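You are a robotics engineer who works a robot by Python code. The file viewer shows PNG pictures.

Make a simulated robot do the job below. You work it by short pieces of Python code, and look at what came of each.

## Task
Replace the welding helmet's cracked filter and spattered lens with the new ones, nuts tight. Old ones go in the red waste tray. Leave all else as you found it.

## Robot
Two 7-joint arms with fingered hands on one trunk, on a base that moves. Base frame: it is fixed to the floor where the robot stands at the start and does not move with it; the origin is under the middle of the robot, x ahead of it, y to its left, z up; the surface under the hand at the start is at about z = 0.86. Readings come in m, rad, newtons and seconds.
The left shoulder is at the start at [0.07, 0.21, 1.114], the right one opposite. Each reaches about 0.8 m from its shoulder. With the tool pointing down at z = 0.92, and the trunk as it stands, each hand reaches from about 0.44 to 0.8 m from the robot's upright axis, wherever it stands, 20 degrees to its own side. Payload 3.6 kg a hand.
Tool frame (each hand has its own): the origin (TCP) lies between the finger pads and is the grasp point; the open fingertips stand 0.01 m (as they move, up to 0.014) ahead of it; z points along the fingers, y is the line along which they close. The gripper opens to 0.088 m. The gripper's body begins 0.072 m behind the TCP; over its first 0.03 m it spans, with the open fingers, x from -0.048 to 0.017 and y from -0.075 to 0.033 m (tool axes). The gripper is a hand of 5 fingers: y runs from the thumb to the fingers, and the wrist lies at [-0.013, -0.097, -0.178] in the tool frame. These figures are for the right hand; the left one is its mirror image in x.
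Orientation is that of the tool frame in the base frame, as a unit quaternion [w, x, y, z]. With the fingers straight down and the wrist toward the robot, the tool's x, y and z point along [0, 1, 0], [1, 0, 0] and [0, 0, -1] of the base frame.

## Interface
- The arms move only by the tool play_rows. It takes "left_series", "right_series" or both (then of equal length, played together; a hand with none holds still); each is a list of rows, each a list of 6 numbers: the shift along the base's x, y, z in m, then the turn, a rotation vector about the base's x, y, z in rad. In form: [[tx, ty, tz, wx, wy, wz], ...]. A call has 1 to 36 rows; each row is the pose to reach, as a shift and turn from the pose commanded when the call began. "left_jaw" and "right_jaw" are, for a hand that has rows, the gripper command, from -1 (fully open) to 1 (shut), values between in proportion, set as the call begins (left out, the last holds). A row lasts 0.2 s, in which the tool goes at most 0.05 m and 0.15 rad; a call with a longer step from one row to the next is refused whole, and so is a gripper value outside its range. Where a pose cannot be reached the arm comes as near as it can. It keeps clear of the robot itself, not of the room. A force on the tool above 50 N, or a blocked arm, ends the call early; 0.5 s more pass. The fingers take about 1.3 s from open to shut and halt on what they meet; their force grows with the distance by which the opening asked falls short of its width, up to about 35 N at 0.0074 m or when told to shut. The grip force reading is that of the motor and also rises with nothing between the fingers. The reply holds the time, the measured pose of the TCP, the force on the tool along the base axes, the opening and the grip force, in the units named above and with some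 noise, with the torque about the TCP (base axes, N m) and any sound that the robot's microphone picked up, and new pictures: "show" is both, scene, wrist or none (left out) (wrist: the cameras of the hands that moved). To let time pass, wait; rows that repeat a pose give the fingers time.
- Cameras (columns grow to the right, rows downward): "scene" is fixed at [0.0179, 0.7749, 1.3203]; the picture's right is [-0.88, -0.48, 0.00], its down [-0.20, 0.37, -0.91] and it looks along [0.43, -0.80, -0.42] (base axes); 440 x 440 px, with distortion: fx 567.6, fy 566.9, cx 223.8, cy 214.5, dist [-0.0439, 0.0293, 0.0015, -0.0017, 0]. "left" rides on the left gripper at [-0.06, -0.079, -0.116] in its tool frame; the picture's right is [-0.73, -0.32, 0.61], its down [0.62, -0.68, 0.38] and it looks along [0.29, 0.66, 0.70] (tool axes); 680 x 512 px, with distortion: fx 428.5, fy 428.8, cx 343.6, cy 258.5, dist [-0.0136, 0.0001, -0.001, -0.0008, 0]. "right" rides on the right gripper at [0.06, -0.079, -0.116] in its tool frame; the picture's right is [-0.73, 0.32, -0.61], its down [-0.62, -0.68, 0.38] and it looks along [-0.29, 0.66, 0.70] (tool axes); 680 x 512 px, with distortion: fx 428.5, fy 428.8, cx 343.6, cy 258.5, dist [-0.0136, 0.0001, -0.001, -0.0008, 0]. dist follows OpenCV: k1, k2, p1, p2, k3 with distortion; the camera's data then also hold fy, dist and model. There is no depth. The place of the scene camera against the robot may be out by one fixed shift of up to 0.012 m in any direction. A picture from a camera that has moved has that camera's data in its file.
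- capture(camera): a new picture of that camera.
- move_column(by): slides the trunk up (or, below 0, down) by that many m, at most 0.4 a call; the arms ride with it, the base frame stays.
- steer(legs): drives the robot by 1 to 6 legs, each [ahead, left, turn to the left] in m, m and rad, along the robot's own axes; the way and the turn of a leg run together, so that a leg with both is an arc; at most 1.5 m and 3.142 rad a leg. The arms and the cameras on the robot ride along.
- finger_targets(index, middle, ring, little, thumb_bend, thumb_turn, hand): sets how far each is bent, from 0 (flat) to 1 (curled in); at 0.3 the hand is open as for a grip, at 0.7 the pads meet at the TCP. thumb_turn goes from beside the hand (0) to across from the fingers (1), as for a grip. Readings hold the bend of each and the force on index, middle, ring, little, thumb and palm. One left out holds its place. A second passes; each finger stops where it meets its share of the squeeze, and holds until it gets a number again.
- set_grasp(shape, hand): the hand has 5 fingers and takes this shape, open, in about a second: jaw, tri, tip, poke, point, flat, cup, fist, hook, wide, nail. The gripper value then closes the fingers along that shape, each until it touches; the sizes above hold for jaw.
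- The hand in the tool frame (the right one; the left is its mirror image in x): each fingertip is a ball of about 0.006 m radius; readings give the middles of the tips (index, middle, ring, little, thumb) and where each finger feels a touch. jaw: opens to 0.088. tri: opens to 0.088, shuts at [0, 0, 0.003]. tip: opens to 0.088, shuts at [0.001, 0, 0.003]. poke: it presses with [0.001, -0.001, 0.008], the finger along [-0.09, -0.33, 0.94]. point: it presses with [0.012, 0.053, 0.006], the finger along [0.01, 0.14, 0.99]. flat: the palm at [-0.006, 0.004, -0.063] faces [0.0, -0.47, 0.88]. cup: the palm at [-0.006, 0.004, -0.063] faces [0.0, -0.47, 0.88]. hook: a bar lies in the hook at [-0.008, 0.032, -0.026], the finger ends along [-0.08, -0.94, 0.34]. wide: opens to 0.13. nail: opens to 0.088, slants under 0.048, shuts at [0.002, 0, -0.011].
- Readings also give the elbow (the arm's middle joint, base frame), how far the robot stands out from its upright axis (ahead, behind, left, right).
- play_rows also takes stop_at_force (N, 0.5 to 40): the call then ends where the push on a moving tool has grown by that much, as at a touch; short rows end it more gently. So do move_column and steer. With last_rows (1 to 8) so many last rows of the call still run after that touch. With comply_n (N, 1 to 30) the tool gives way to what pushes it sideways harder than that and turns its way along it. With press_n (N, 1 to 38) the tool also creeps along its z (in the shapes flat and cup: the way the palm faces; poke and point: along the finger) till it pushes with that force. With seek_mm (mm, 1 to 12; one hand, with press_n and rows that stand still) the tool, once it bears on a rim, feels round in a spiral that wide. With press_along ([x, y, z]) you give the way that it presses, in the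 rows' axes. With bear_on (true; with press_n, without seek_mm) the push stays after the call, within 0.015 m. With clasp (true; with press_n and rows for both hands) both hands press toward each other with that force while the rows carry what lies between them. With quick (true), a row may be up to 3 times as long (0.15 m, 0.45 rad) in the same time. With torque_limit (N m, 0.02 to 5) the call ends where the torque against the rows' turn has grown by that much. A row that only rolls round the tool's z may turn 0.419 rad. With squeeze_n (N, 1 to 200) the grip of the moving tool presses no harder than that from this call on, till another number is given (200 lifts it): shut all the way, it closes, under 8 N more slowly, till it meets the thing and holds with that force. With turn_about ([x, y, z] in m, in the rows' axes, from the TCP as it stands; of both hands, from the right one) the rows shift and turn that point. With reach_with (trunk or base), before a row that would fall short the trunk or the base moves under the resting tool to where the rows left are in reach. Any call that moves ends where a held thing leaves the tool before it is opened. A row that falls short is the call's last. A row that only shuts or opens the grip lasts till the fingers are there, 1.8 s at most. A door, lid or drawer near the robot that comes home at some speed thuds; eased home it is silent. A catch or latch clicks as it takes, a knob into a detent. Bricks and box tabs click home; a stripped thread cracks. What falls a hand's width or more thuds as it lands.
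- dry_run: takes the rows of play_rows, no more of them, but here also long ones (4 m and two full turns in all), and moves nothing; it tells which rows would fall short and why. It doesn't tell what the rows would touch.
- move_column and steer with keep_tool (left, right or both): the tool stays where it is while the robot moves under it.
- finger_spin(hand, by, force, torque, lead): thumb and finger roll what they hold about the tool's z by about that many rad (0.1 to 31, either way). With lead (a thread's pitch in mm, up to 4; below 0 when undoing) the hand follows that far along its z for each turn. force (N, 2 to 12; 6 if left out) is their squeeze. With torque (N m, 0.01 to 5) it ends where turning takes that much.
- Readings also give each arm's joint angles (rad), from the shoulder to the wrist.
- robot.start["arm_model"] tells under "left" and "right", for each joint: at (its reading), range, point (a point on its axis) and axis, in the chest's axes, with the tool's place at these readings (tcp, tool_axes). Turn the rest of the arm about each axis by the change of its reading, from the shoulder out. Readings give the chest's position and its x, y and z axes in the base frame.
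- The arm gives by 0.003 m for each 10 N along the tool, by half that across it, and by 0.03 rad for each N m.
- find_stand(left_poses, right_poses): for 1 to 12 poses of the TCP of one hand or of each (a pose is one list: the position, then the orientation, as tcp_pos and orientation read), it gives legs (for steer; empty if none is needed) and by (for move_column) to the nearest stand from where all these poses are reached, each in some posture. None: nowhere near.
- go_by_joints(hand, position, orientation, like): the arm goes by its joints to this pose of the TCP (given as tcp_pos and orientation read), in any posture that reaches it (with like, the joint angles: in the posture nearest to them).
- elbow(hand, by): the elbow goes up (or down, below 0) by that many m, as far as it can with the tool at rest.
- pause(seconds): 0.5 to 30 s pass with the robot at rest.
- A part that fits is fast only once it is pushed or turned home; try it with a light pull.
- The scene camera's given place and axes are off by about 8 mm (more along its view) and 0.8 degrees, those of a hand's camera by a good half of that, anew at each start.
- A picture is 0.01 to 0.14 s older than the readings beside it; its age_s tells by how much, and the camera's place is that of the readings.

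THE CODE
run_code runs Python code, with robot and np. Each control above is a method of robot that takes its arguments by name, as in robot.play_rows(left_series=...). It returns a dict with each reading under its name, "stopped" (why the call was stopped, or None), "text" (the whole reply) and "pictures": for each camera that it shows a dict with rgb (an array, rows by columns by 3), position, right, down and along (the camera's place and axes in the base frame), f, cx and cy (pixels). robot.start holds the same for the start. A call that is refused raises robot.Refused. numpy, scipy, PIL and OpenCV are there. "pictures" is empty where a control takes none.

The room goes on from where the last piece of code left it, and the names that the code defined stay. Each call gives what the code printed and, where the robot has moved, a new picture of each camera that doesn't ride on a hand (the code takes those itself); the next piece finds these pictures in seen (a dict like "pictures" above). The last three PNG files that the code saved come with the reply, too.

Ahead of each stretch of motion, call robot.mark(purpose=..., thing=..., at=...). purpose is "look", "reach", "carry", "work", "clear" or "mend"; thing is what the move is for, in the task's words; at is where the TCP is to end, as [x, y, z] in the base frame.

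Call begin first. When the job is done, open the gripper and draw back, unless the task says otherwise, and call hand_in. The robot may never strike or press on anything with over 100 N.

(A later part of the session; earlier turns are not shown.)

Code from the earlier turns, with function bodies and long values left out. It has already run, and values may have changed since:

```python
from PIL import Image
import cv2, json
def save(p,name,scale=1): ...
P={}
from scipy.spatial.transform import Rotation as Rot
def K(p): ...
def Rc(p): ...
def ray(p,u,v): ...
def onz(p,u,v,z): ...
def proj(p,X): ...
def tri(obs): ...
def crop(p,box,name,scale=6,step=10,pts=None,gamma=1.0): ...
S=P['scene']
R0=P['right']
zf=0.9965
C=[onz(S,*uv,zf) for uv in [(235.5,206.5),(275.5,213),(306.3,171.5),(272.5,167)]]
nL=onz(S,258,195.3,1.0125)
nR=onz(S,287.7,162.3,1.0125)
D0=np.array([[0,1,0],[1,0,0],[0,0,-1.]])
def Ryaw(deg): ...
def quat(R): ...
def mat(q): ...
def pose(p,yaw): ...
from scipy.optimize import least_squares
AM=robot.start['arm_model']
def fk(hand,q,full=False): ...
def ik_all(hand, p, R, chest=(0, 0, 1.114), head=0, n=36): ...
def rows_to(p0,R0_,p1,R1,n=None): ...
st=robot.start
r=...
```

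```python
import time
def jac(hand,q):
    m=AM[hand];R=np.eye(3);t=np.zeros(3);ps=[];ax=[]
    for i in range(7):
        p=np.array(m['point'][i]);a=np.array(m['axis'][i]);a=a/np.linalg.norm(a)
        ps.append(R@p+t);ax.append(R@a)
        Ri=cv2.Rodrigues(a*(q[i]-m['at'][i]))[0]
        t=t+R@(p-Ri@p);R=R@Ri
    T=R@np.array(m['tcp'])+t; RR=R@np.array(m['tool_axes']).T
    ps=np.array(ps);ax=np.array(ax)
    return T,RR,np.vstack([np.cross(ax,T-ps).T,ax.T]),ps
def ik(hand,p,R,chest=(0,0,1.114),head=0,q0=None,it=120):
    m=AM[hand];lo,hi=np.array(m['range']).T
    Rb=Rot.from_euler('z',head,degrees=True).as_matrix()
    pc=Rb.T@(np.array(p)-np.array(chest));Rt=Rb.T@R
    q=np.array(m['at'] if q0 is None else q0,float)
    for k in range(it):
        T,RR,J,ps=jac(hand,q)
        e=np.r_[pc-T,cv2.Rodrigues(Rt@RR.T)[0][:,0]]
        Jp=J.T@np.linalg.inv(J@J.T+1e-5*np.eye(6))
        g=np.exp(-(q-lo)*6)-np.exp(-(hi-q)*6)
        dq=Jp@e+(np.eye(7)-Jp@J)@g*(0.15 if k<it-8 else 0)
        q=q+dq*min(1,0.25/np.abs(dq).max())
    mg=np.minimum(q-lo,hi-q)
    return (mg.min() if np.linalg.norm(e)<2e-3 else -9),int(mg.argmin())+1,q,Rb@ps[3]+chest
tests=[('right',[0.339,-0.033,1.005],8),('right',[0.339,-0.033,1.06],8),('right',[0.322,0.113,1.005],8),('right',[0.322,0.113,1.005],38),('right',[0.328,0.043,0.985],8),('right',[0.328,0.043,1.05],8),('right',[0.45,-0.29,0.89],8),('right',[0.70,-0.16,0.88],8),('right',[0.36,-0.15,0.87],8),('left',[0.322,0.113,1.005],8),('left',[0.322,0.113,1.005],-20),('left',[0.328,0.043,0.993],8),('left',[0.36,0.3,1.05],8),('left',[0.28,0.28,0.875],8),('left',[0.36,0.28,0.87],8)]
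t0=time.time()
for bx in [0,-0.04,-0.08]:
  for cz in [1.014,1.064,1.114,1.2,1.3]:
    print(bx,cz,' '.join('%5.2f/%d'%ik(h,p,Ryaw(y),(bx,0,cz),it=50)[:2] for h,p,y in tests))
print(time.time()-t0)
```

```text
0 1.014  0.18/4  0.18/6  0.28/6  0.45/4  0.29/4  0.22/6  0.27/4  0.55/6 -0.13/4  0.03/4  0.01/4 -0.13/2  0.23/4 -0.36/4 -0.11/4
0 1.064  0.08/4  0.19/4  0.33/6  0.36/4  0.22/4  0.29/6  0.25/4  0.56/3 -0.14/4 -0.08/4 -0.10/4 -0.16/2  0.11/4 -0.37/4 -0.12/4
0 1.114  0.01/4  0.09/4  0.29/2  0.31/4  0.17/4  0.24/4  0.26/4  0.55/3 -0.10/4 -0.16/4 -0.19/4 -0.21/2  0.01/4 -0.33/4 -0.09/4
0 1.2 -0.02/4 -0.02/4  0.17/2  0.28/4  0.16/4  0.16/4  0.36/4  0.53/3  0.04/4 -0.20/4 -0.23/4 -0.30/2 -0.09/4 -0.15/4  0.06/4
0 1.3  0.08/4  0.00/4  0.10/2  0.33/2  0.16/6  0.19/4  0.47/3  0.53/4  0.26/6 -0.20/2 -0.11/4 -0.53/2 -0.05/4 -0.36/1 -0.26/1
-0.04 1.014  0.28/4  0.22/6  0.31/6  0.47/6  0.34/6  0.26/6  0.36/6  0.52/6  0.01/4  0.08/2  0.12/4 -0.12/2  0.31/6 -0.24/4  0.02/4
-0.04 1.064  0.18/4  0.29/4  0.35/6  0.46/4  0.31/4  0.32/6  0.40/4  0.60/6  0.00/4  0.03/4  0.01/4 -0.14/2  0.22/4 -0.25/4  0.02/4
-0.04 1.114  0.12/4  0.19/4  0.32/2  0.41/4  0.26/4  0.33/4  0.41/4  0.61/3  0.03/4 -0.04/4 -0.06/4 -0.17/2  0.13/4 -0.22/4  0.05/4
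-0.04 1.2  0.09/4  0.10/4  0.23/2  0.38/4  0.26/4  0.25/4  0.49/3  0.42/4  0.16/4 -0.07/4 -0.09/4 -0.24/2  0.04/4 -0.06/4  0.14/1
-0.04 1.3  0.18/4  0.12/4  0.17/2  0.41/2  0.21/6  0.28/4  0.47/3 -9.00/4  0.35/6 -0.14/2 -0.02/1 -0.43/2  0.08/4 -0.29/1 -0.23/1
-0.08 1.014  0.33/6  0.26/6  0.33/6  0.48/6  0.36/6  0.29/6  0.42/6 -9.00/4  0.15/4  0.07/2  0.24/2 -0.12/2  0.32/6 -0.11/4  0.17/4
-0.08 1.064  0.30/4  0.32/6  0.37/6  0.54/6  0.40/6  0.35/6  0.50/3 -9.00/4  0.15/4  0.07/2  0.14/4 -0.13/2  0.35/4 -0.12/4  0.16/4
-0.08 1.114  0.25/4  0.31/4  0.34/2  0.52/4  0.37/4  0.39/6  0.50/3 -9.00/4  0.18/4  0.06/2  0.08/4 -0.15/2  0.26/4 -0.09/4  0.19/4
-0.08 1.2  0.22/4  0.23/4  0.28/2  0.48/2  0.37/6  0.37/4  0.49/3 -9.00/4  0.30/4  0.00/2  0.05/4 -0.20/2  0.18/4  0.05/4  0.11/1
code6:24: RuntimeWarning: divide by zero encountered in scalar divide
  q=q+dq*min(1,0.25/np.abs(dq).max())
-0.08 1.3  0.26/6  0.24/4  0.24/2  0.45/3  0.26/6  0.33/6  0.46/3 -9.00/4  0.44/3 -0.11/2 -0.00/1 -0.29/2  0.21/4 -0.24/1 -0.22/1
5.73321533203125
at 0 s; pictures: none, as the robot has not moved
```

```python
import warnings; warnings.filterwarnings('ignore')
tests=[('right',[0.339,-0.033,1.005],8),('right',[0.339,-0.033,1.005],40),('right',[0.322,0.113,1.005],25),('right',[0.328,0.043,0.985],8),('right',[0.328,0.043,1.06],8),('right',[0.46,-0.29,0.89],8),('right',[0.70,-0.16,0.90],8),('right',[0.48,-0.09,0.87],8),('left',[0.322,0.113,1.005],0),('left',[0.322,0.113,1.005],-30),('left',[0.328,0.043,0.993],8),('left',[0.328,0.043,1.05],8),('left',[0.36,0.3,1.05],8),('left',[0.28,0.28,0.875],8),('left',[0.36,0.28,0.87],8)]
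res=[]
t0=time.time()
for bx,by,hd in [(-0.05,0,0),(-0.05,0,8),(-0.06,-0.05,8),(-0.07,-0.05,15),(-0.07,-0.08,15),(-0.06,-0.1,8),(-0.08,-0.1,20),(-0.075,-0.15,30),(-0.075,-0.15,15),(-0.09,-0.08,25)]:
  for cz in [1.05,1.114]:
    print(bx,by,hd,cz,' '.join('%5.2f/%d'%ik(h,p,Ryaw(y),(bx,by,cz),hd,it=40)[:2] for h,p,y in tests))
print(time.time()-t0)
```

```text
-0.05 0 0 1.05  0.24/4  0.25/4  0.45/6  0.35/4  0.30/6  0.46/6  0.53/6  0.43/3  0.07/4  0.09/4 -0.13/2 -0.12/2  0.28/4 -0.22/4  0.05/4
-0.05 0 0 1.114  0.15/4  0.16/4  0.44/2  0.29/4  0.37/6  0.46/3  0.55/4  0.41/3 -0.02/4 -0.00/4 -0.17/2 -0.13/2  0.16/4 -0.19/4  0.08/4
-0.05 0 8 1.05  0.13/4  0.14/4  0.41/6  0.25/4  0.25/6  0.34/6  0.55/3  0.38/6  0.04/2  0.18/2 -0.24/2 -0.22/2  0.34/2 -0.13/4  0.15/4
-0.05 0 8 1.114  0.04/4  0.05/4  0.34/4  0.18/4  0.27/4  0.39/4  0.54/3  0.39/3  0.01/2  0.11/4 -0.27/2 -0.24/2  0.25/4 -0.10/4  0.18/4
-0.06 -0.05 8 1.05  0.27/4  0.25/4  0.41/6  0.35/6  0.27/6  0.35/6  0.55/6  0.39/6  0.16/4  0.21/4 -0.09/2 -0.08/2  0.39/6 -0.03/4  0.24/4
-0.06 -0.05 8 1.114  0.19/4  0.17/4  0.42/2  0.36/4  0.34/6  0.38/4  0.56/3  0.39/3  0.07/4  0.13/4 -0.12/2 -0.09/2  0.35/4  0.00/4  0.27/4
-0.07 -0.05 15 1.05  0.20/4  0.19/4  0.39/6  0.32/6  0.24/6  0.26/6  0.53/3  0.33/6  0.06/2  0.16/2 -0.20/2 -0.19/2  0.29/2  0.09/4  0.28/2
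-0.07 -0.05 15 1.114  0.12/4  0.10/4  0.43/6  0.29/4  0.31/6  0.34/4  0.52/3  0.36/6  0.04/2  0.15/2 -0.22/2 -0.20/2  0.32/2  0.11/4  0.20/1
-0.07 -0.08 15 1.05  0.28/4  0.24/4  0.39/6  0.33/6  0.25/6  0.26/6  0.53/3  0.34/6  0.13/2  0.22/2 -0.11/2 -0.11/2  0.33/2  0.14/4  0.32/2
-0.07 -0.08 15 1.114  0.19/4  0.16/4  0.42/6  0.36/6  0.32/6  0.31/4  0.52/3  0.35/6  0.12/2  0.22/2 -0.13/2 -0.11/2  0.36/2  0.16/4  0.24/1
-0.06 -0.1 8 1.05  0.33/6  0.35/4  0.32/2  0.34/6  0.27/6  0.34/4  0.53/6  0.39/3  0.15/4  0.23/4  0.06/2  0.06/2  0.38/6  0.07/4  0.33/4
-0.06 -0.1 8 1.114  0.32/4  0.27/4  0.28/2  0.34/2  0.33/6  0.35/4  0.57/3  0.38/3  0.06/4  0.15/4  0.04/2  0.06/2  0.45/4  0.10/4  0.36/4
-0.08 -0.1 20 1.05  0.26/6  0.25/4  0.37/6  0.31/6  0.23/6  0.19/6  0.51/3  0.31/6  0.08/2  0.15/2 -0.14/2 -0.14/2  0.24/2  0.27/4  0.22/2
-0.08 -0.1 20 1.114  0.20/4  0.16/4  0.40/6  0.34/6  0.30/6  0.28/4  0.51/3  0.33/6  0.07/2  0.14/2 -0.16/2 -0.15/2  0.27/2  0.30/4  0.14/1
-0.075 -0.15 30 1.05  0.21/6  0.21/4  0.33/6  0.27/6  0.20/6  0.05/6  0.47/3  0.22/6  0.01/2  0.05/2 -0.18/2 -0.19/2  0.09/2  0.26/2  0.06/2
-0.075 -0.15 30 1.114  0.20/4  0.13/4  0.36/6  0.30/6  0.26/6  0.15/4  0.48/3  0.23/6 -0.00/2  0.04/2 -0.20/2 -0.19/2  0.11/2  0.18/1  0.01/2
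-0.075 -0.15 15 1.05  0.31/6  0.42/4  0.29/2  0.31/6  0.25/6  0.27/6  0.51/6  0.37/6  0.26/2  0.36/2  0.08/2  0.07/2  0.39/2  0.31/4  0.41/2
-0.075 -0.15 15 1.114  0.35/6  0.35/4  0.27/2  0.32/2  0.30/6  0.32/4  0.55/3  0.37/3  0.23/4  0.35/4  0.06/2  0.08/2  0.44/2  0.33/4  0.28/1
-0.09 -0.08 25 1.05  0.19/6  0.17/4  0.35/6  0.27/6  0.20/6  0.15/6  0.50/3  0.25/6 -0.07/2 -0.00/2 -0.30/2 -0.30/2  0.11/2  0.25/2  0.07/2
-0.09 -0.08 25 1.114  0.10/4  0.08/4  0.38/6  0.28/4  0.26/6  0.29/4  0.50/3  0.29/6 -0.08/2 -0.01/2 -0.32/2 -0.30/2  0.13/2  0.18/1  0.01/2
8.274116039276123
at 0 s; pictures: none, as the robot has not moved
```

```python
tests=[('right',[0.339,-0.033,1.005],0),('right',[0.339,-0.033,1.005],40),('right',[0.322,0.113,1.005],25),('right',[0.328,0.043,0.985],8),('right',[0.328,0.043,1.06],8),('right',[0.46,-0.29,0.89],8),('right',[0.705,-0.16,0.88],8),('right',[0.705,-0.16,0.95],8),('right',[0.48,-0.09,0.87],8),('left',[0.322,0.113,1.005],0),('left',[0.322,0.113,1.005],-30),('left',[0.328,0.043,0.993],8),('left',[0.328,0.043,1.05],8),('left',[0.33,0.28,1.05],8),('left',[0.27,0.28,0.875],8),('left',[0.35,0.28,0.87],8)]
for bx,by,hd in [(-0.06,-0.15,0),(-0.06,-0.15,8),(-0.075,-0.15,8),(-0.06,-0.18,8),(-0.08,-0.18,12),(-0.08,-0.2,15),(-0.06,-0.2,8),(-0.07,-0.2,12),(-0.08,-0.24,20)]:
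  for cz in [1.07,1.114]:
    print(bx,by,hd,cz,' '.join('%5.2f/%d'%ik(h,p,Ryaw(y),(bx,by,cz),hd,it=40)[:2] for h,p,y in tests))
print(ik('right',[0.705,-0.16,0.88],Ryaw(8),(-0.07,-0.18,1.114),10))
```

```text
-0.06 -0.15 0 1.07  0.31/2  0.56/6  0.04/2  0.13/2  0.17/2  0.43/3 -9.00/4 -9.00/4  0.45/3  0.05/4  0.17/4  0.02/4  0.12/4 -0.17/6  0.13/4  0.34/4
-0.06 -0.15 0 1.114  0.27/2  0.52/4  0.03/2  0.11/2  0.15/2  0.42/3 -9.00/4 -9.00/4  0.43/3 -0.01/4  0.11/4 -0.04/4  0.04/4 -0.07/6  0.15/4  0.36/4
-0.06 -0.15 8 1.07  0.31/6  0.45/4  0.16/2  0.24/2  0.27/6  0.34/4  0.38/4  0.27/4  0.40/3  0.14/4  0.25/4  0.12/4  0.18/2  0.36/6  0.18/4  0.41/4
-0.06 -0.15 8 1.114  0.34/6  0.41/4  0.15/2  0.21/2  0.26/2  0.36/4  0.28/4  0.38/4  0.39/3  0.08/4  0.20/4  0.07/4  0.14/4  0.38/6  0.20/4  0.43/4
-0.075 -0.15 8 1.07  0.32/6  0.50/4  0.17/2  0.25/2  0.27/6  0.38/6 -9.00/4 -9.00/4  0.41/3  0.19/4  0.30/4  0.17/4  0.17/2  0.37/6  0.22/4  0.46/4
-0.075 -0.15 8 1.114  0.34/6  0.45/4  0.16/2  0.23/2  0.26/2  0.42/3 -9.00/4 -9.00/4  0.40/3  0.14/4  0.25/4  0.13/4  0.18/2  0.41/6  0.24/4  0.48/4
-0.06 -0.18 8 1.07  0.30/6  0.52/6  0.08/2  0.16/2  0.19/2  0.36/6 -9.00/4 -9.00/4  0.41/3  0.17/4  0.30/4  0.11/4  0.21/4  0.34/6  0.21/6  0.49/4
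-0.06 -0.18 8 1.114  0.30/2  0.50/4  0.07/2  0.14/2  0.17/2  0.37/4 -9.00/4 -9.00/4  0.40/3  0.11/4  0.25/4  0.07/4  0.13/4  0.33/6  0.29/4  0.51/4
-0.08 -0.18 12 1.07  0.30/6  0.51/6  0.15/2  0.23/2  0.25/2  0.34/6 -9.00/4 -9.00/4  0.40/3  0.28/4  0.41/4  0.18/2  0.17/2  0.42/6  0.30/6  0.52/1
-0.08 -0.18 12 1.114  0.32/6  0.49/4  0.14/2  0.21/2  0.24/2  0.37/6 -9.00/4 -9.00/4  0.39/3  0.23/4  0.37/4  0.18/2  0.18/2  0.49/6  0.37/4  0.39/1
-0.08 -0.2 15 1.07  0.29/6  0.49/6  0.14/2  0.22/2  0.23/2  0.31/6 -9.00/4 -9.00/4  0.38/6  0.35/4  0.44/2  0.18/2  0.17/2  0.45/6  0.44/4  0.42/1
-0.08 -0.2 15 1.114  0.31/6  0.51/4  0.14/2  0.20/2  0.23/2  0.34/6 -9.00/4 -9.00/4  0.38/3  0.30/4  0.44/4  0.18/2  0.18/2  0.53/6  0.46/4  0.31/1
-0.06 -0.2 8 1.07  0.27/2  0.52/6  0.01/2  0.11/2  0.13/2  0.36/6 -9.00/4 -9.00/4  0.41/6  0.19/4  0.33/4  0.12/4  0.22/4  0.33/6  0.22/6  0.54/6
-0.06 -0.2 8 1.114  0.25/2  0.52/2  0.01/2  0.09/2  0.12/2  0.37/6 -9.00/4 -9.00/4  0.41/3  0.14/4  0.28/4  0.07/4  0.14/4  0.10/6  0.29/6  0.57/4
-0.07 -0.2 12 1.07  0.29/6  0.50/6  0.09/2  0.17/2  0.19/2  0.33/6 -9.00/4 -9.00/4  0.40/6  0.27/4  0.41/4  0.21/4  0.22/2  0.39/6  0.29/6  0.57/1
-0.07 -0.2 12 1.114  0.31/6  0.53/4  0.08/2  0.15/2  0.18/2  0.35/6 -9.00/4 -9.00/4  0.39/3  0.22/4  0.37/4  0.16/4  0.23/4  0.45/6  0.39/6  0.43/1
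-0.08 -0.24 20 1.07  0.26/6  0.47/6  0.11/2  0.19/2  0.19/2  0.25/6  0.23/4 -9.00/4  0.36/6  0.32/2  0.38/2  0.18/2  0.17/2  0.40/2  0.57/1  0.27/1
-0.08 -0.24 20 1.114  0.28/6  0.49/6  0.11/2  0.18/2  0.19/2  0.28/6 -9.00/4  0.22/4  0.36/6  0.32/2  0.38/2  0.17/2  0.18/2  0.43/2  0.44/1  0.18/1
(-9, 4, array([ 1.5226,  0.0219, -1.9384,  0.3495,  1.6344, -0.8205,  0.4741]), array([ 0.32  , -0.2688,  1.0777]))
at 0 s; pictures: none, as the robot has not moved
```

```python
for bx,by,hd in [(-0.055,-0.14,10),(-0.06,-0.15,12),(-0.065,-0.16,13),(-0.065,-0.18,15),(-0.06,-0.17,13),(-0.07,-0.2,17)]:
  for cz in [1.08,1.114]:
    print(bx,by,hd,cz,' '.join('%5.2f/%d'%ik(h,p,Ryaw(y),(bx,by,cz),hd,it=40)[:2] for h,p,y in tests))
    q=ik('right',[0.71,-0.157,0.88],Ryaw(8),(bx,by,cz),hd)[2]; print('    q4 at lens',q[3], 'elbows',ik('left',[0.328,0.043,0.993],Ryaw(8),(bx,by,cz),hd)[3],ik('right',[0.328,0.043,0.993],Ryaw(8),(bx,by,cz),hd)[3])
```

```text
-0.055 -0.14 10 1.08  0.32/6  0.37/4  0.22/2  0.28/2  0.28/6  0.29/4  0.56/3  0.48/6  0.38/3  0.12/4  0.23/4  0.12/4  0.14/2  0.38/6  0.16/4  0.39/4
    q4 at lens 0.6067630289662341 elbows [0.1038 0.2881 1.266 ] [ 0.2329 -0.2414  1.3082]
-0.055 -0.14 10 1.114  0.34/6  0.34/4  0.20/2  0.26/2  0.31/6  0.31/4  0.56/3  0.53/6  0.37/3  0.08/4  0.20/4  0.09/4  0.14/2  0.40/4  0.18/4  0.41/4
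    q4 at lens 0.5680446037714736 elbows [0.1221 0.2887 1.2851] [ 0.2481 -0.2317  1.3245]
-0.06 -0.15 12 1.08  0.31/6  0.38/4  0.22/2  0.29/2  0.28/6  0.29/4  0.56/3  0.47/6  0.37/3  0.17/4  0.29/4  0.13/2  0.13/2  0.41/6  0.21/4  0.46/4
    q4 at lens 0.6074193107308534 elbows [0.0914 0.2833 1.2608] [ 0.2336 -0.2422  1.3068]
-0.06 -0.15 12 1.114  0.33/6  0.35/4  0.21/2  0.26/2  0.30/6  0.30/4  0.56/3  0.53/6  0.37/3  0.13/4  0.25/4  0.12/2  0.14/2  0.46/6  0.23/4  0.43/1
    q4 at lens 0.5687544418666687 elbows [0.1081 0.2842 1.2804] [ 0.2485 -0.2326  1.3231]
-0.065 -0.16 13 1.08  0.31/6  0.41/4  0.21/2  0.28/2  0.27/6  0.30/4  0.56/3  0.47/6  0.38/3  0.21/4  0.33/4  0.14/2  0.14/2  0.43/6  0.26/4  0.50/1
    q4 at lens 0.5399214093823751 elbows [0.0803 0.2779 1.2573] [ 0.2324 -0.2439  1.3035]
-0.065 -0.16 13 1.114  0.32/6  0.38/4  0.20/2  0.26/2  0.30/6  0.31/4  0.56/3  0.52/6  0.37/3  0.17/4  0.30/4  0.13/2  0.14/2  0.48/6  0.28/4  0.39/1
    q4 at lens 0.493063087881859 elbows [0.096  0.2791 1.2774] [ 0.2472 -0.2347  1.3195]
-0.065 -0.18 15 1.08  0.30/6  0.44/4  0.19/2  0.26/2  0.26/6  0.28/4  0.55/3  0.46/6  0.37/3  0.26/4  0.39/4  0.16/2  0.15/2  0.45/6  0.34/4  0.44/1
    q4 at lens 0.5686651013975098 elbows [0.0626 0.2673 1.2529] [ 0.2352 -0.2459  1.2995]
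-0.065 -0.18 15 1.114  0.31/6  0.41/4  0.18/2  0.24/2  0.27/2  0.29/4  0.55/3  0.51/6  0.37/3  0.22/4  0.35/4  0.15/2  0.16/2  0.51/6  0.36/4  0.35/1
    q4 at lens 0.5257646398240051 elbows [0.0771 0.269  1.2739] [ 0.2498 -0.2371  1.3152]
-0.06 -0.17 13 1.08  0.30/6  0.43/4  0.18/2  0.25/2  0.26/6  0.28/4  0.56/3  0.47/6  0.37/3  0.20/4  0.33/4  0.17/2  0.16/2  0.42/6  0.28/4  0.52/4
    q4 at lens 0.574343013172618 elbows [0.0742 0.2738 1.2575] [ 0.2349 -0.2451  1.3011]
-0.06 -0.17 13 1.114  0.32/6  0.39/4  0.17/2  0.23/2  0.27/2  0.30/4  0.56/3  0.52/6  0.37/3  0.17/4  0.29/4  0.14/4  0.17/2  0.47/6  0.30/4  0.42/1
    q4 at lens 0.5321314189530155 elbows [0.09   0.2754 1.278 ] [ 0.2498 -0.2362  1.3168]
-0.07 -0.2 17 1.08  0.29/6  0.49/6  0.17/2  0.24/2  0.24/6  0.27/6  0.56/3  0.45/6  0.36/6  0.33/4  0.42/2  0.16/2  0.16/2  0.48/6  0.43/4  0.37/1
    q4 at lens 0.4949661939921481 elbows [0.0442 0.2543 1.2477] [ 0.2349 -0.2488  1.2933]
-0.07 -0.2 17 1.114  0.30/6  0.45/4  0.16/2  0.22/2  0.25/2  0.30/6  0.53/4  0.50/6  0.36/6  0.29/4  0.42/2  0.16/2  0.16/2  0.51/2  0.45/4  0.29/1
    q4 at lens 0.4400315345038762 elbows [0.0571 0.2561 1.2696] [ 0.2492 -0.2406  1.3089]
at 0 s; pictures: none, as the robot has not moved
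```

```python
LOG=[]
def show(r,keys=None):
    print('stopped:',r['stopped'])
    print(r['text'] if keys is None else '\n'.join('%s: %s'%(k,r.get(k)) for k in keys))
def cap(c):
    r=robot.capture(camera=c); p=r['pictures'][c]; LOG.append((c,p,{k:v for k,v in r.items() if k not in('pictures',)})); return p
robot.mark(purpose='reach',thing='nuts of the welding helmet',at=[0.351,-0.173,1.204])
r=robot.steer(legs=[[-0.081,-0.166,0.244]])
show(r); last=r
R1=cap('right');L1=cap('left')
print(LOG[-1][2].keys())
save(R1,'a.png',1.6);save(L1,'b.png',1.6)
```

```text
stopped: None
time: 2.3
left_tcp_pos: [0.3753, 0.1896, 1.1505]
left_orientation: [0.0, 0.616, 0.788, -0.001]
left_force: [0.3, -0.2, -0.4]
left_wrist_torque: [-0.01, -0.01, 0.04]
left_gripper_width: 0.0879
left_gripper_force: 0.0
left_shape: jaw
left_bend: [0.3, 0.3, 0.3, 0.3, 0.3, 0.97]
left_finger forces: [0.0, 0.0, 0.0, 0.0, 0.0, 0.0]
left_fingertips: [[-0.0055, 0.0492, 0.0028], [0.0097, 0.0498, 0.0033], [0.0231, 0.0503, 0.0001], [0.0356, 0.0483, -0.0158], [0.0009, -0.0497, 0.0006]]
left_joint angles: [-0.328, 2.334, 0.646, 1.847, 1.876, -1.04, 0.766]
left_elbow: [-0.0034, 0.2698, 1.3185]
right_tcp_pos: [0.3512, -0.1754, 1.2043]
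right_orientation: [-0.003, 0.616, 0.788, -0.001]
right_force: [-0.6, 0.5, 0.8]
right_wrist_torque: [0.0, -0.01, 0.02]
right_gripper_width: 0.0876
right_gripper_force: 0.1
right_shape: jaw
right_bend: [0.3, 0.3, 0.3, 0.3, 0.3, 0.97]
right_finger forces: [0.0, 0.0, 0.0, 0.0, 0.2, 0.1]
right_fingertips: [[0.0053, 0.0485, 0.0021], [-0.0091, 0.0505, 0.0023], [-0.0228, 0.0496, 0.0001], [-0.0366, 0.0477, -0.0159], [-0.0001, -0.0493, 0.0006]]
right_joint angles: [2.702, 0.667, -1.883, 2.023, 1.913, -1.412, 1.267]
right_elbow: [0.2144, -0.4993, 1.342]
trunk travel left (down, up): [-0.65, 0.29]
robot x, y, heading: [-0.0626, -0.1751, 0.244]
stands out: [0.575, 0.267, 0.5, 0.446]
chest position: [-0.0578, -0.1766, 1.115]
chest axes: [[0.9705, 0.241, -0.0025], [-0.241, 0.9705, -0.0009], [0.0022, 0.0014, 1.0]]
dict_keys(['stopped', 'text', 'taken'])
at 2 s; pictures: scene, a.png, b.png
```

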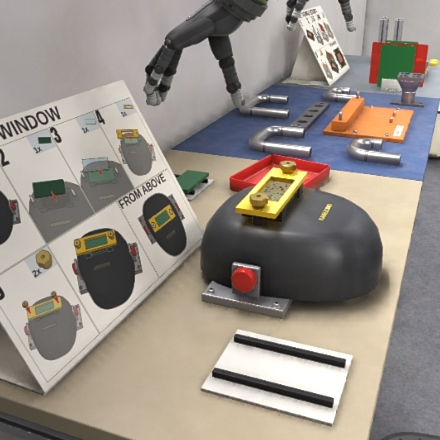

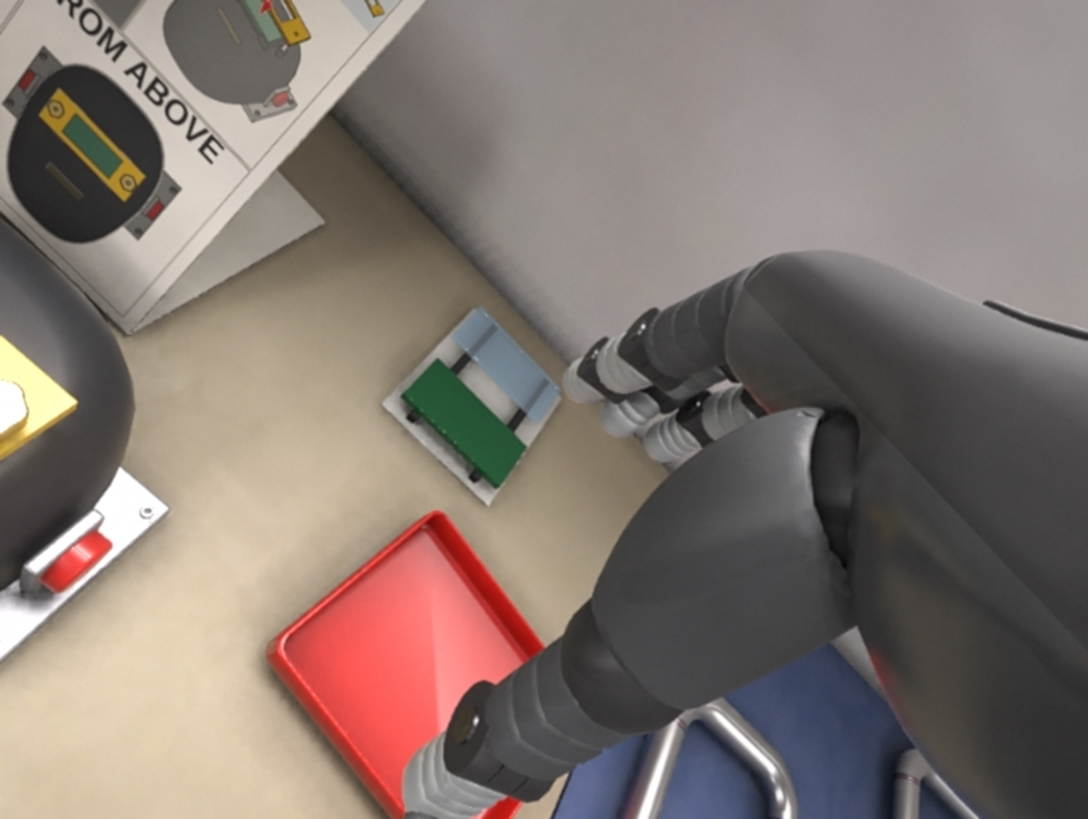

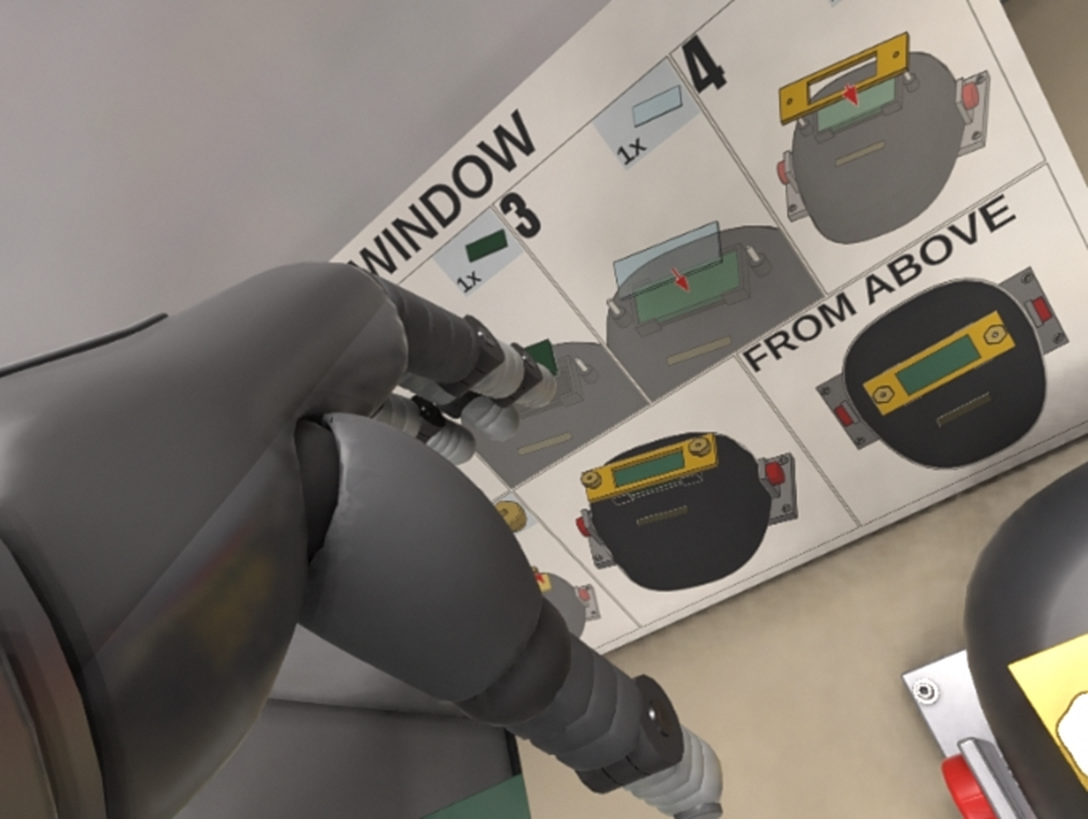

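```python
def topview(p,cx,cy,z,half=0.03,res=0.0001,gamma=1.0,grid=0.01,halfy=None):
    # image up = +x, image left = +y
    hy=half if halfy is None else halfy
    n=int(round(2*half/res));m=int(round(2*hy/res))
    xs=cx+half-(np.arange(n)+.5)*res; ys=cy+hy-(np.arange(m)+.5)*res
    X,Y=np.meshgrid(xs,ys,indexing='ij')
    c=(np.stack([X,Y,np.full_like(X,z)],-1)-p['position'])@Rc(p)
    x=c[...,0]/c[...,2];y=c[...,1]/c[...,2];k1,k2,p1,p2,k3=p['dist'];r2=x*x+y*y
    f=1+k1*r2+k2*r2*r2
    u=p['f']*(x*f+2*p1*x*y+p2*(r2+2*x*x))+p['cx'];v=p['fy']*(y*f+p1*(r2+2*y*y)+2*p2*x*y)+p['cy']
    im=cv2.remap(p['rgb'],u.astype(np.float32),v.astype(np.float32),cv2.INTER_CUBIC)
    if gamma!=1: im=(255*(im/255.)**gamma).astype(np.uint8)
    if grid:
        for gx in np.arange(np.ceil((cx-half)/grid)*grid,cx+half,grid):
            i=int((cx+half-gx)/res); cv2.line(im,(0,i),(8,i),(0,255,255),1); cv2.putText(im,'%d'%round(gx*1000),(10,i+4),0,.4,(0,255,255),1)
            for gy in np.arange(np.ceil((cy-hy)/grid)*grid,cy+hy,grid):
                j=int((cy+hy-gy)/res); cv2.drawMarker(im,(j,i),(255,0,255),cv2.MARKER_CROSS,5,1)
        for gy in np.arange(np.ceil((cy-hy)/grid)*grid,cy+hy,grid):
            j=int((cy+hy-gy)/res); cv2.line(im,(j,0),(j,8),(0,255,255),1); cv2.putText(im,'%d'%round(gy*1000),(j-10,20),0,.4,(0,255,255),1)
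    return im
def sv(ims,name):
    Image.fromarray(np.hstack(ims) if isinstance(ims,list) else ims).save(name)
S1=seen['scene']
sv([topview(p,0.339,-0.033,1.0125,res=0.00015) for p in (R0,R1,S1)],'a.png')
sv([topview(p,0.322,0.113,1.0125,res=0.00015) for p in (L1,S1)],'b.png')
crop(L1,(540,380,680,512),'c.png',7)
```

```text
at 2 s; pictures: a.png, b.png, c.png
```

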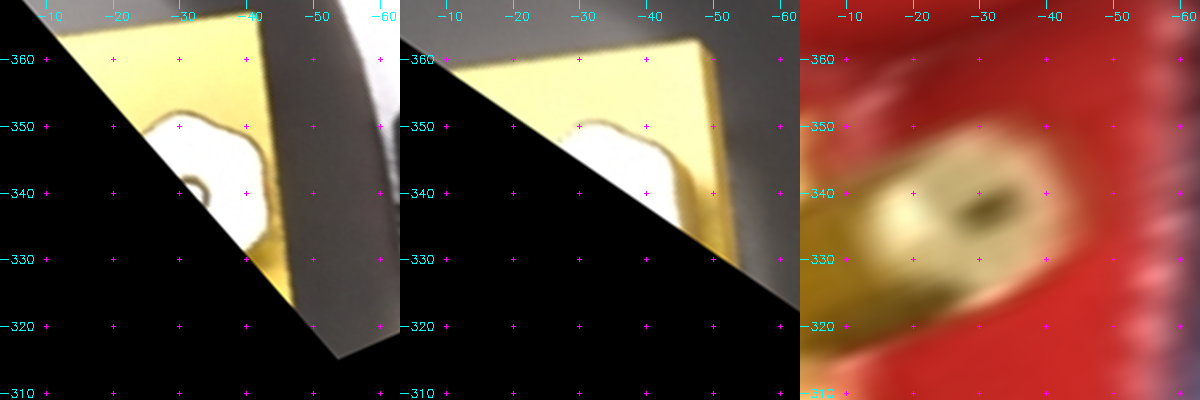

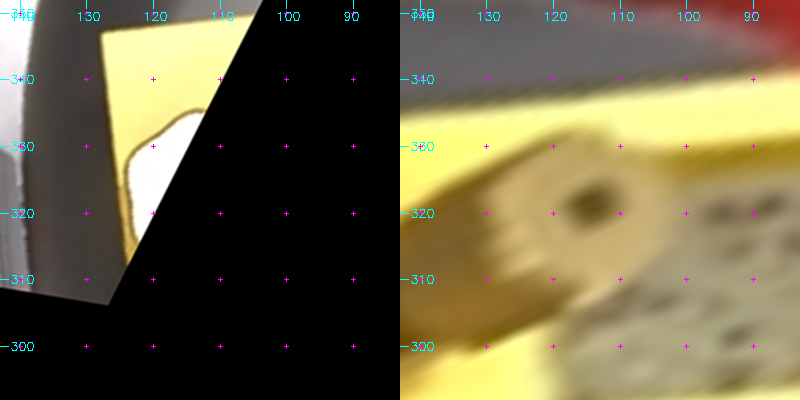

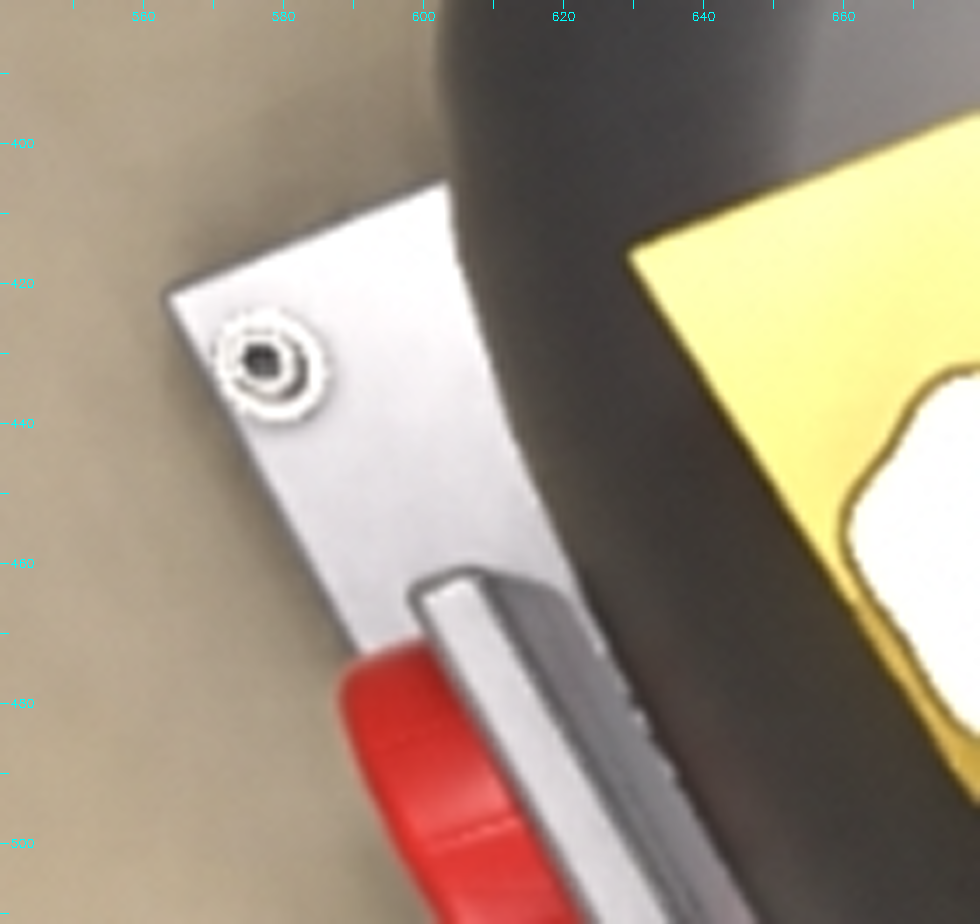

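```python
from scipy.spatial.transform import Slerp
def cur(hand): return np.array(last[hand+'_tcp_pos'],float),mat(last[hand+'_orientation'])
def yawof(R): return np.degrees(np.arctan2(R[1,1],R[0,1]))
def tilt(R): return np.degrees(R[:2,2])
def path_rows(p0,R0_,wps,vmax=0.04,wmax=0.12,n=None,blend=0.02,ease=True):
    pts=[np.array(p0,float)]+[np.array(w[0],float) for w in wps]
    Rs=[R0_]+[w[1] for w in wps]
    ws=[Rot.from_matrix(R@R0_.T).as_rotvec() for R in Rs]
    X=np.array([np.r_[p-pts[0],w] for p,w in zip(pts,ws)])
    seg=[max(np.linalg.norm(X[i+1,:3]-X[i,:3]),np.linalg.norm(X[i+1,3:]-X[i,3:])*vmax/wmax,1e-6) for i in range(len(X)-1)]
    s=np.r_[0,np.cumsum(seg)];L=s[-1]
    def at(t): return np.array([np.interp(t,s,X[:,k]) for k in range(6)])
    def sm(t):
        b=min(blend,t,L-t)
        if b<=1e-9: return at(t)
        return np.mean([at(t+d) for d in np.linspace(-b,b,9)],0)
    if n is None: n=int(np.ceil(L/vmax+(1.5 if ease else 0)))
    w=np.ones(n)
    if ease and n>=3: w[0]=0.6;w[-1]=0.35;w[-2]=0.75
    tt=np.cumsum(w)/w.sum()*L
    return [list(map(float,sm(min(t,L)))) for t in tt]
def brief(r,hands):
    print('t',r['time'],'stopped:',r['stopped'])
    for h in hands:
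        R=mat(r[h+'_orientation'])
        print(h,'pos',r[h+'_tcp_pos'],'yaw %.1f'%yawof(R),'tilt',tilt(R).round(2),'F',r[h+'_force'],'T',r[h+'_wrist_torque'],'w',r[h+'_gripper_width'],'gf',r[h+'_gripper_force'],r[h+'_shape'])
        print('   ff',r[h+'_finger forces'],'tips',r[h+'_fingertips'][0],r[h+'_fingertips'][1],r[h+'_fingertips'][4],'q',r[h+'_joint angles'])
    known=set(robot.start.keys())
    for line in r['text'].split('\n'):
        if line.split(':')[0] not in known: print('  *',line)
HIST=[]
def do(r,hands):
    global last
    last=r;HIST.append(r);brief(r,hands);return r
def go(hand,wps,jaw=None,vmax=0.04,wmax=0.12,n=None,blend=0.02,ease=True,hold=0,dry=False,**kw):
    p0,R0_=cur(hand)
    rows=path_rows(p0,R0_,wps,vmax,wmax,n,blend,ease);rows+=[rows[-1]]*hold
    a={hand+'_series':rows}
    if dry: print(len(rows),robot.dry_run(**a)['text']);return
    if jaw is not None: a[hand+'_jaw']=jaw
    return do(robot.play_rows(**a,**kw),[hand])
def jaw_for(w): return float(np.clip(1-2*w/0.088,-1,1))
for i in range(4):
    p=robot.capture(camera='right')['pictures']['right'];print(p['position'],p['along'])
go('right',[([0.339,-0.06,1.11],Ryaw(28)),([0.339,-0.032,1.05],Ryaw(37)),([0.339,-0.032,1.007],Ryaw(37))],dry=True)
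robot.mark(purpose='reach',thing='right nut',at=[0.339,-0.032,1.007])
do(robot.set_grasp(shape='tip',hand='right'),['right'])
go('right',[([0.339,-0.05,1.10],Ryaw(28))],jaw=jaw_for(0.05))
R2=cap('right');save(R2,'a.png',1.6)
```

```text
[ 0.259  -0.1374  1.3204] [ 0.706  -0.123  -0.6975]
[ 0.259  -0.1374  1.3204] [ 0.706  -0.123  -0.6975]
[ 0.259  -0.1374  1.3204] [ 0.706  -0.123  -0.6975]
[ 0.259  -0.1374  1.3204] [ 0.706  -0.123  -0.6975]
8 every row is in reach
right fingertips at the last pose, as now bent (base frame): [[0.374, 0.0, 1.005], [0.383, -0.011, 1.004], [0.391, -0.022, 1.007], [0.397, -0.034, 1.023], [0.297, -0.064, 1.006]]
t 3.2 stopped: None
right pos [0.3501, -0.1762, 1.2039] yaw 14.0 tilt [-0.25  0.05] F [-0.6, 0.3, 0.8] T [0.0, -0.02, -0.02] w 0.0878 gf 0.0 tip
   ff [0.0, 0.0, 0.0, 0.0, 0.0, 0.0] tips [0.0004, 0.0494, 0.0024] [-0.0081, -0.0033, -0.0385] [-0.0001, -0.0493, 0.0006] q [2.702, 0.668, -1.883, 2.023, 1.913, -1.412, 1.267]
t 5.8 stopped: None
right pos [0.3389, -0.0489, 1.0988] yaw 28.2 tilt [ 0.26 -0.02] F [-0.1, -0.2, -0.8] T [0.01, -0.05, 0.0] w 0.0526 gf 0.1 tip
   ff [0.0, 0.0, 0.0, 0.0, 0.0, 0.0] tips [-0.0003, 0.0309, 0.0039] [-0.0074, -0.0023, -0.0397] [0.0001, -0.0322, 0.0031] q [2.506, 0.326, -1.934, 2.037, 1.707, -1.068, 1.436]
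  * right joints allow a turn about the tool's z of: [1.222, -2.094]
at 6 s; pictures: scene, a.png
```

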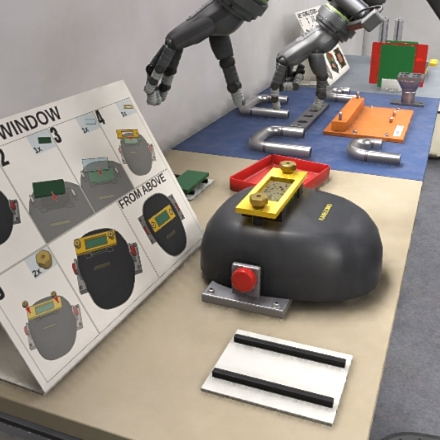

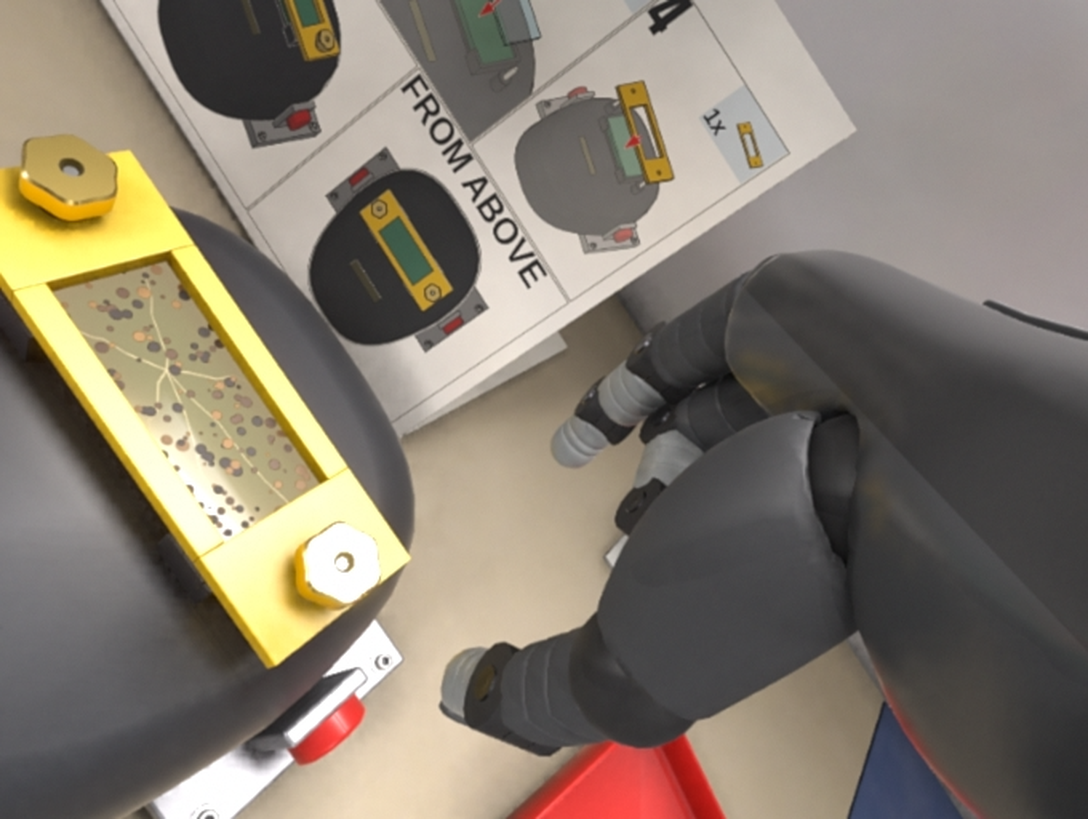

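```python
sv(topview(R2,0.33,0.04,1.0125,half=0.045,halfy=0.1,res=0.00018),'b.png')
S2=seen['scene']
go('right',[([0.339,-0.032,1.04],Ryaw(37))],jaw=jaw_for(0.042))
R3=cap('right');save(R3,'a.png',1.6)
sv(topview(R3,0.33,0.04,1.0125,half=0.045,halfy=0.1,res=0.00018),'c.png')
```

```text
t 7.2 stopped: None
right pos [0.339, -0.0338, 1.0422] yaw 36.8 tilt [ 0.05 -0.15] F [-1.0, 0.2, -0.7] T [0.0, -0.03, -0.02] w 0.0405 gf 0.0 tip
   ff [0.1, 0.0, 0.0, 0.0, 0.0, 0.0] tips [-0.0001, 0.0271, 0.0025] [-0.007, -0.0029, -0.0407] [0.0006, -0.0283, 0.0033] q [2.382, 0.302, -1.981, 2.091, 1.518, -0.942, 1.449]
  * right joints allow a turn about the tool's z of: [1.396, -2.094]
at 7 s; pictures: scene, b.png, a.png, c.png
```

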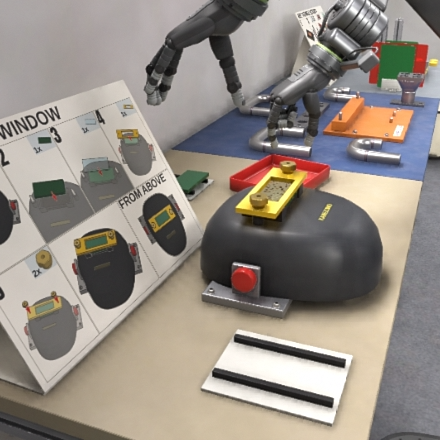

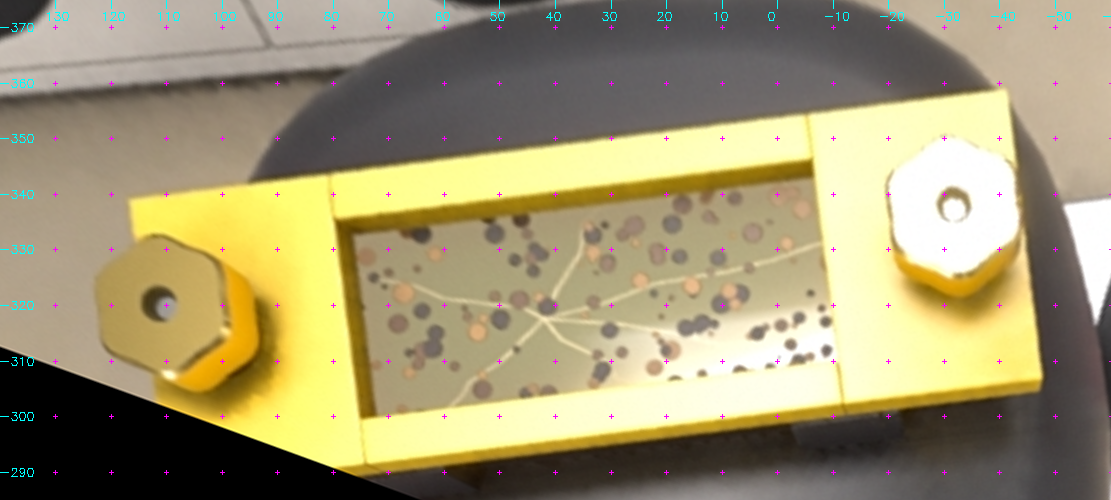

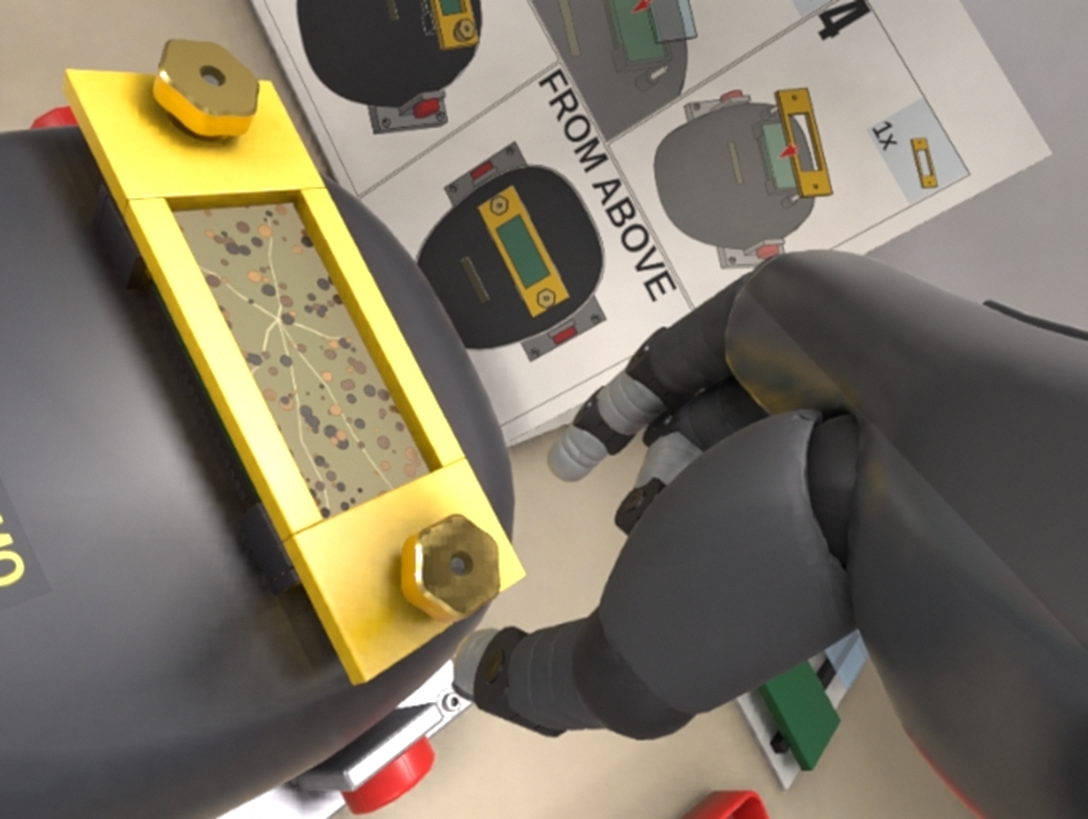

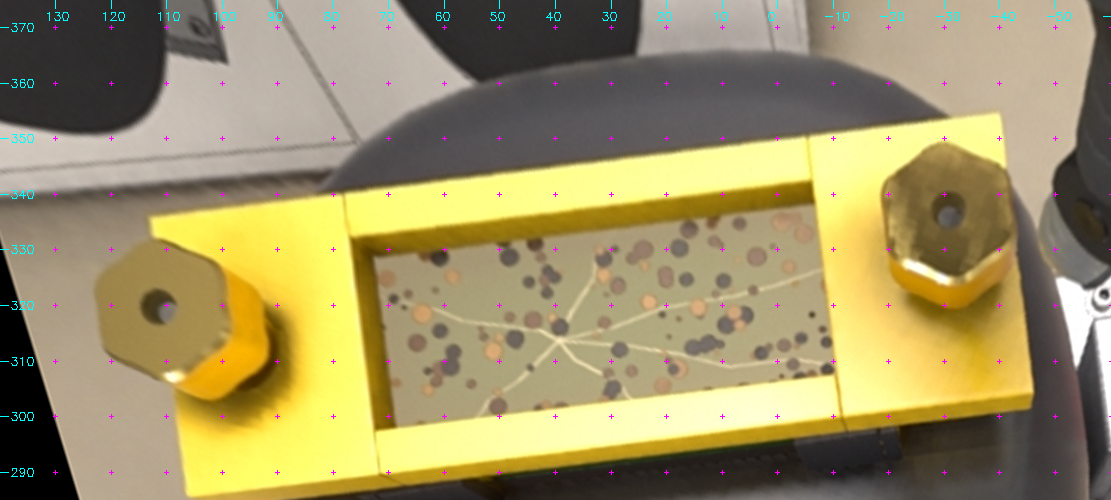

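```python
S3=seen['scene']
for p,st_ in [(R0,robot.start),(R2,HIST[-2]),(R3,HIST[-1])]:
    Rt=mat(st_['right_orientation']);print(Rt.T@(p['position']-np.array(st_['right_tcp_pos'])),(Rt.T@Rc(p)).T.ravel())
crop(R3,(220,270,380,470),'a.png',5)
crop(R2,(160,260,380,470),'b.png',5)
crop(R3,(20,10,230,160),'c.png',5)
```

```text
[ 0.0597 -0.0805 -0.1167] [-0.7251  0.3239 -0.6077 -0.626  -0.6778  0.3856 -0.287   0.66    0.6942]
[ 0.0596 -0.0792 -0.1156] [-0.724   0.3241 -0.6088 -0.625  -0.6817  0.3804 -0.2918  0.6559  0.6962]
[ 0.0598 -0.079  -0.1157] [-0.7256  0.3225 -0.6079 -0.6242 -0.6802  0.3843 -0.2896  0.6583  0.6948]
at 7 s; pictures: a.png, b.png, c.png
```

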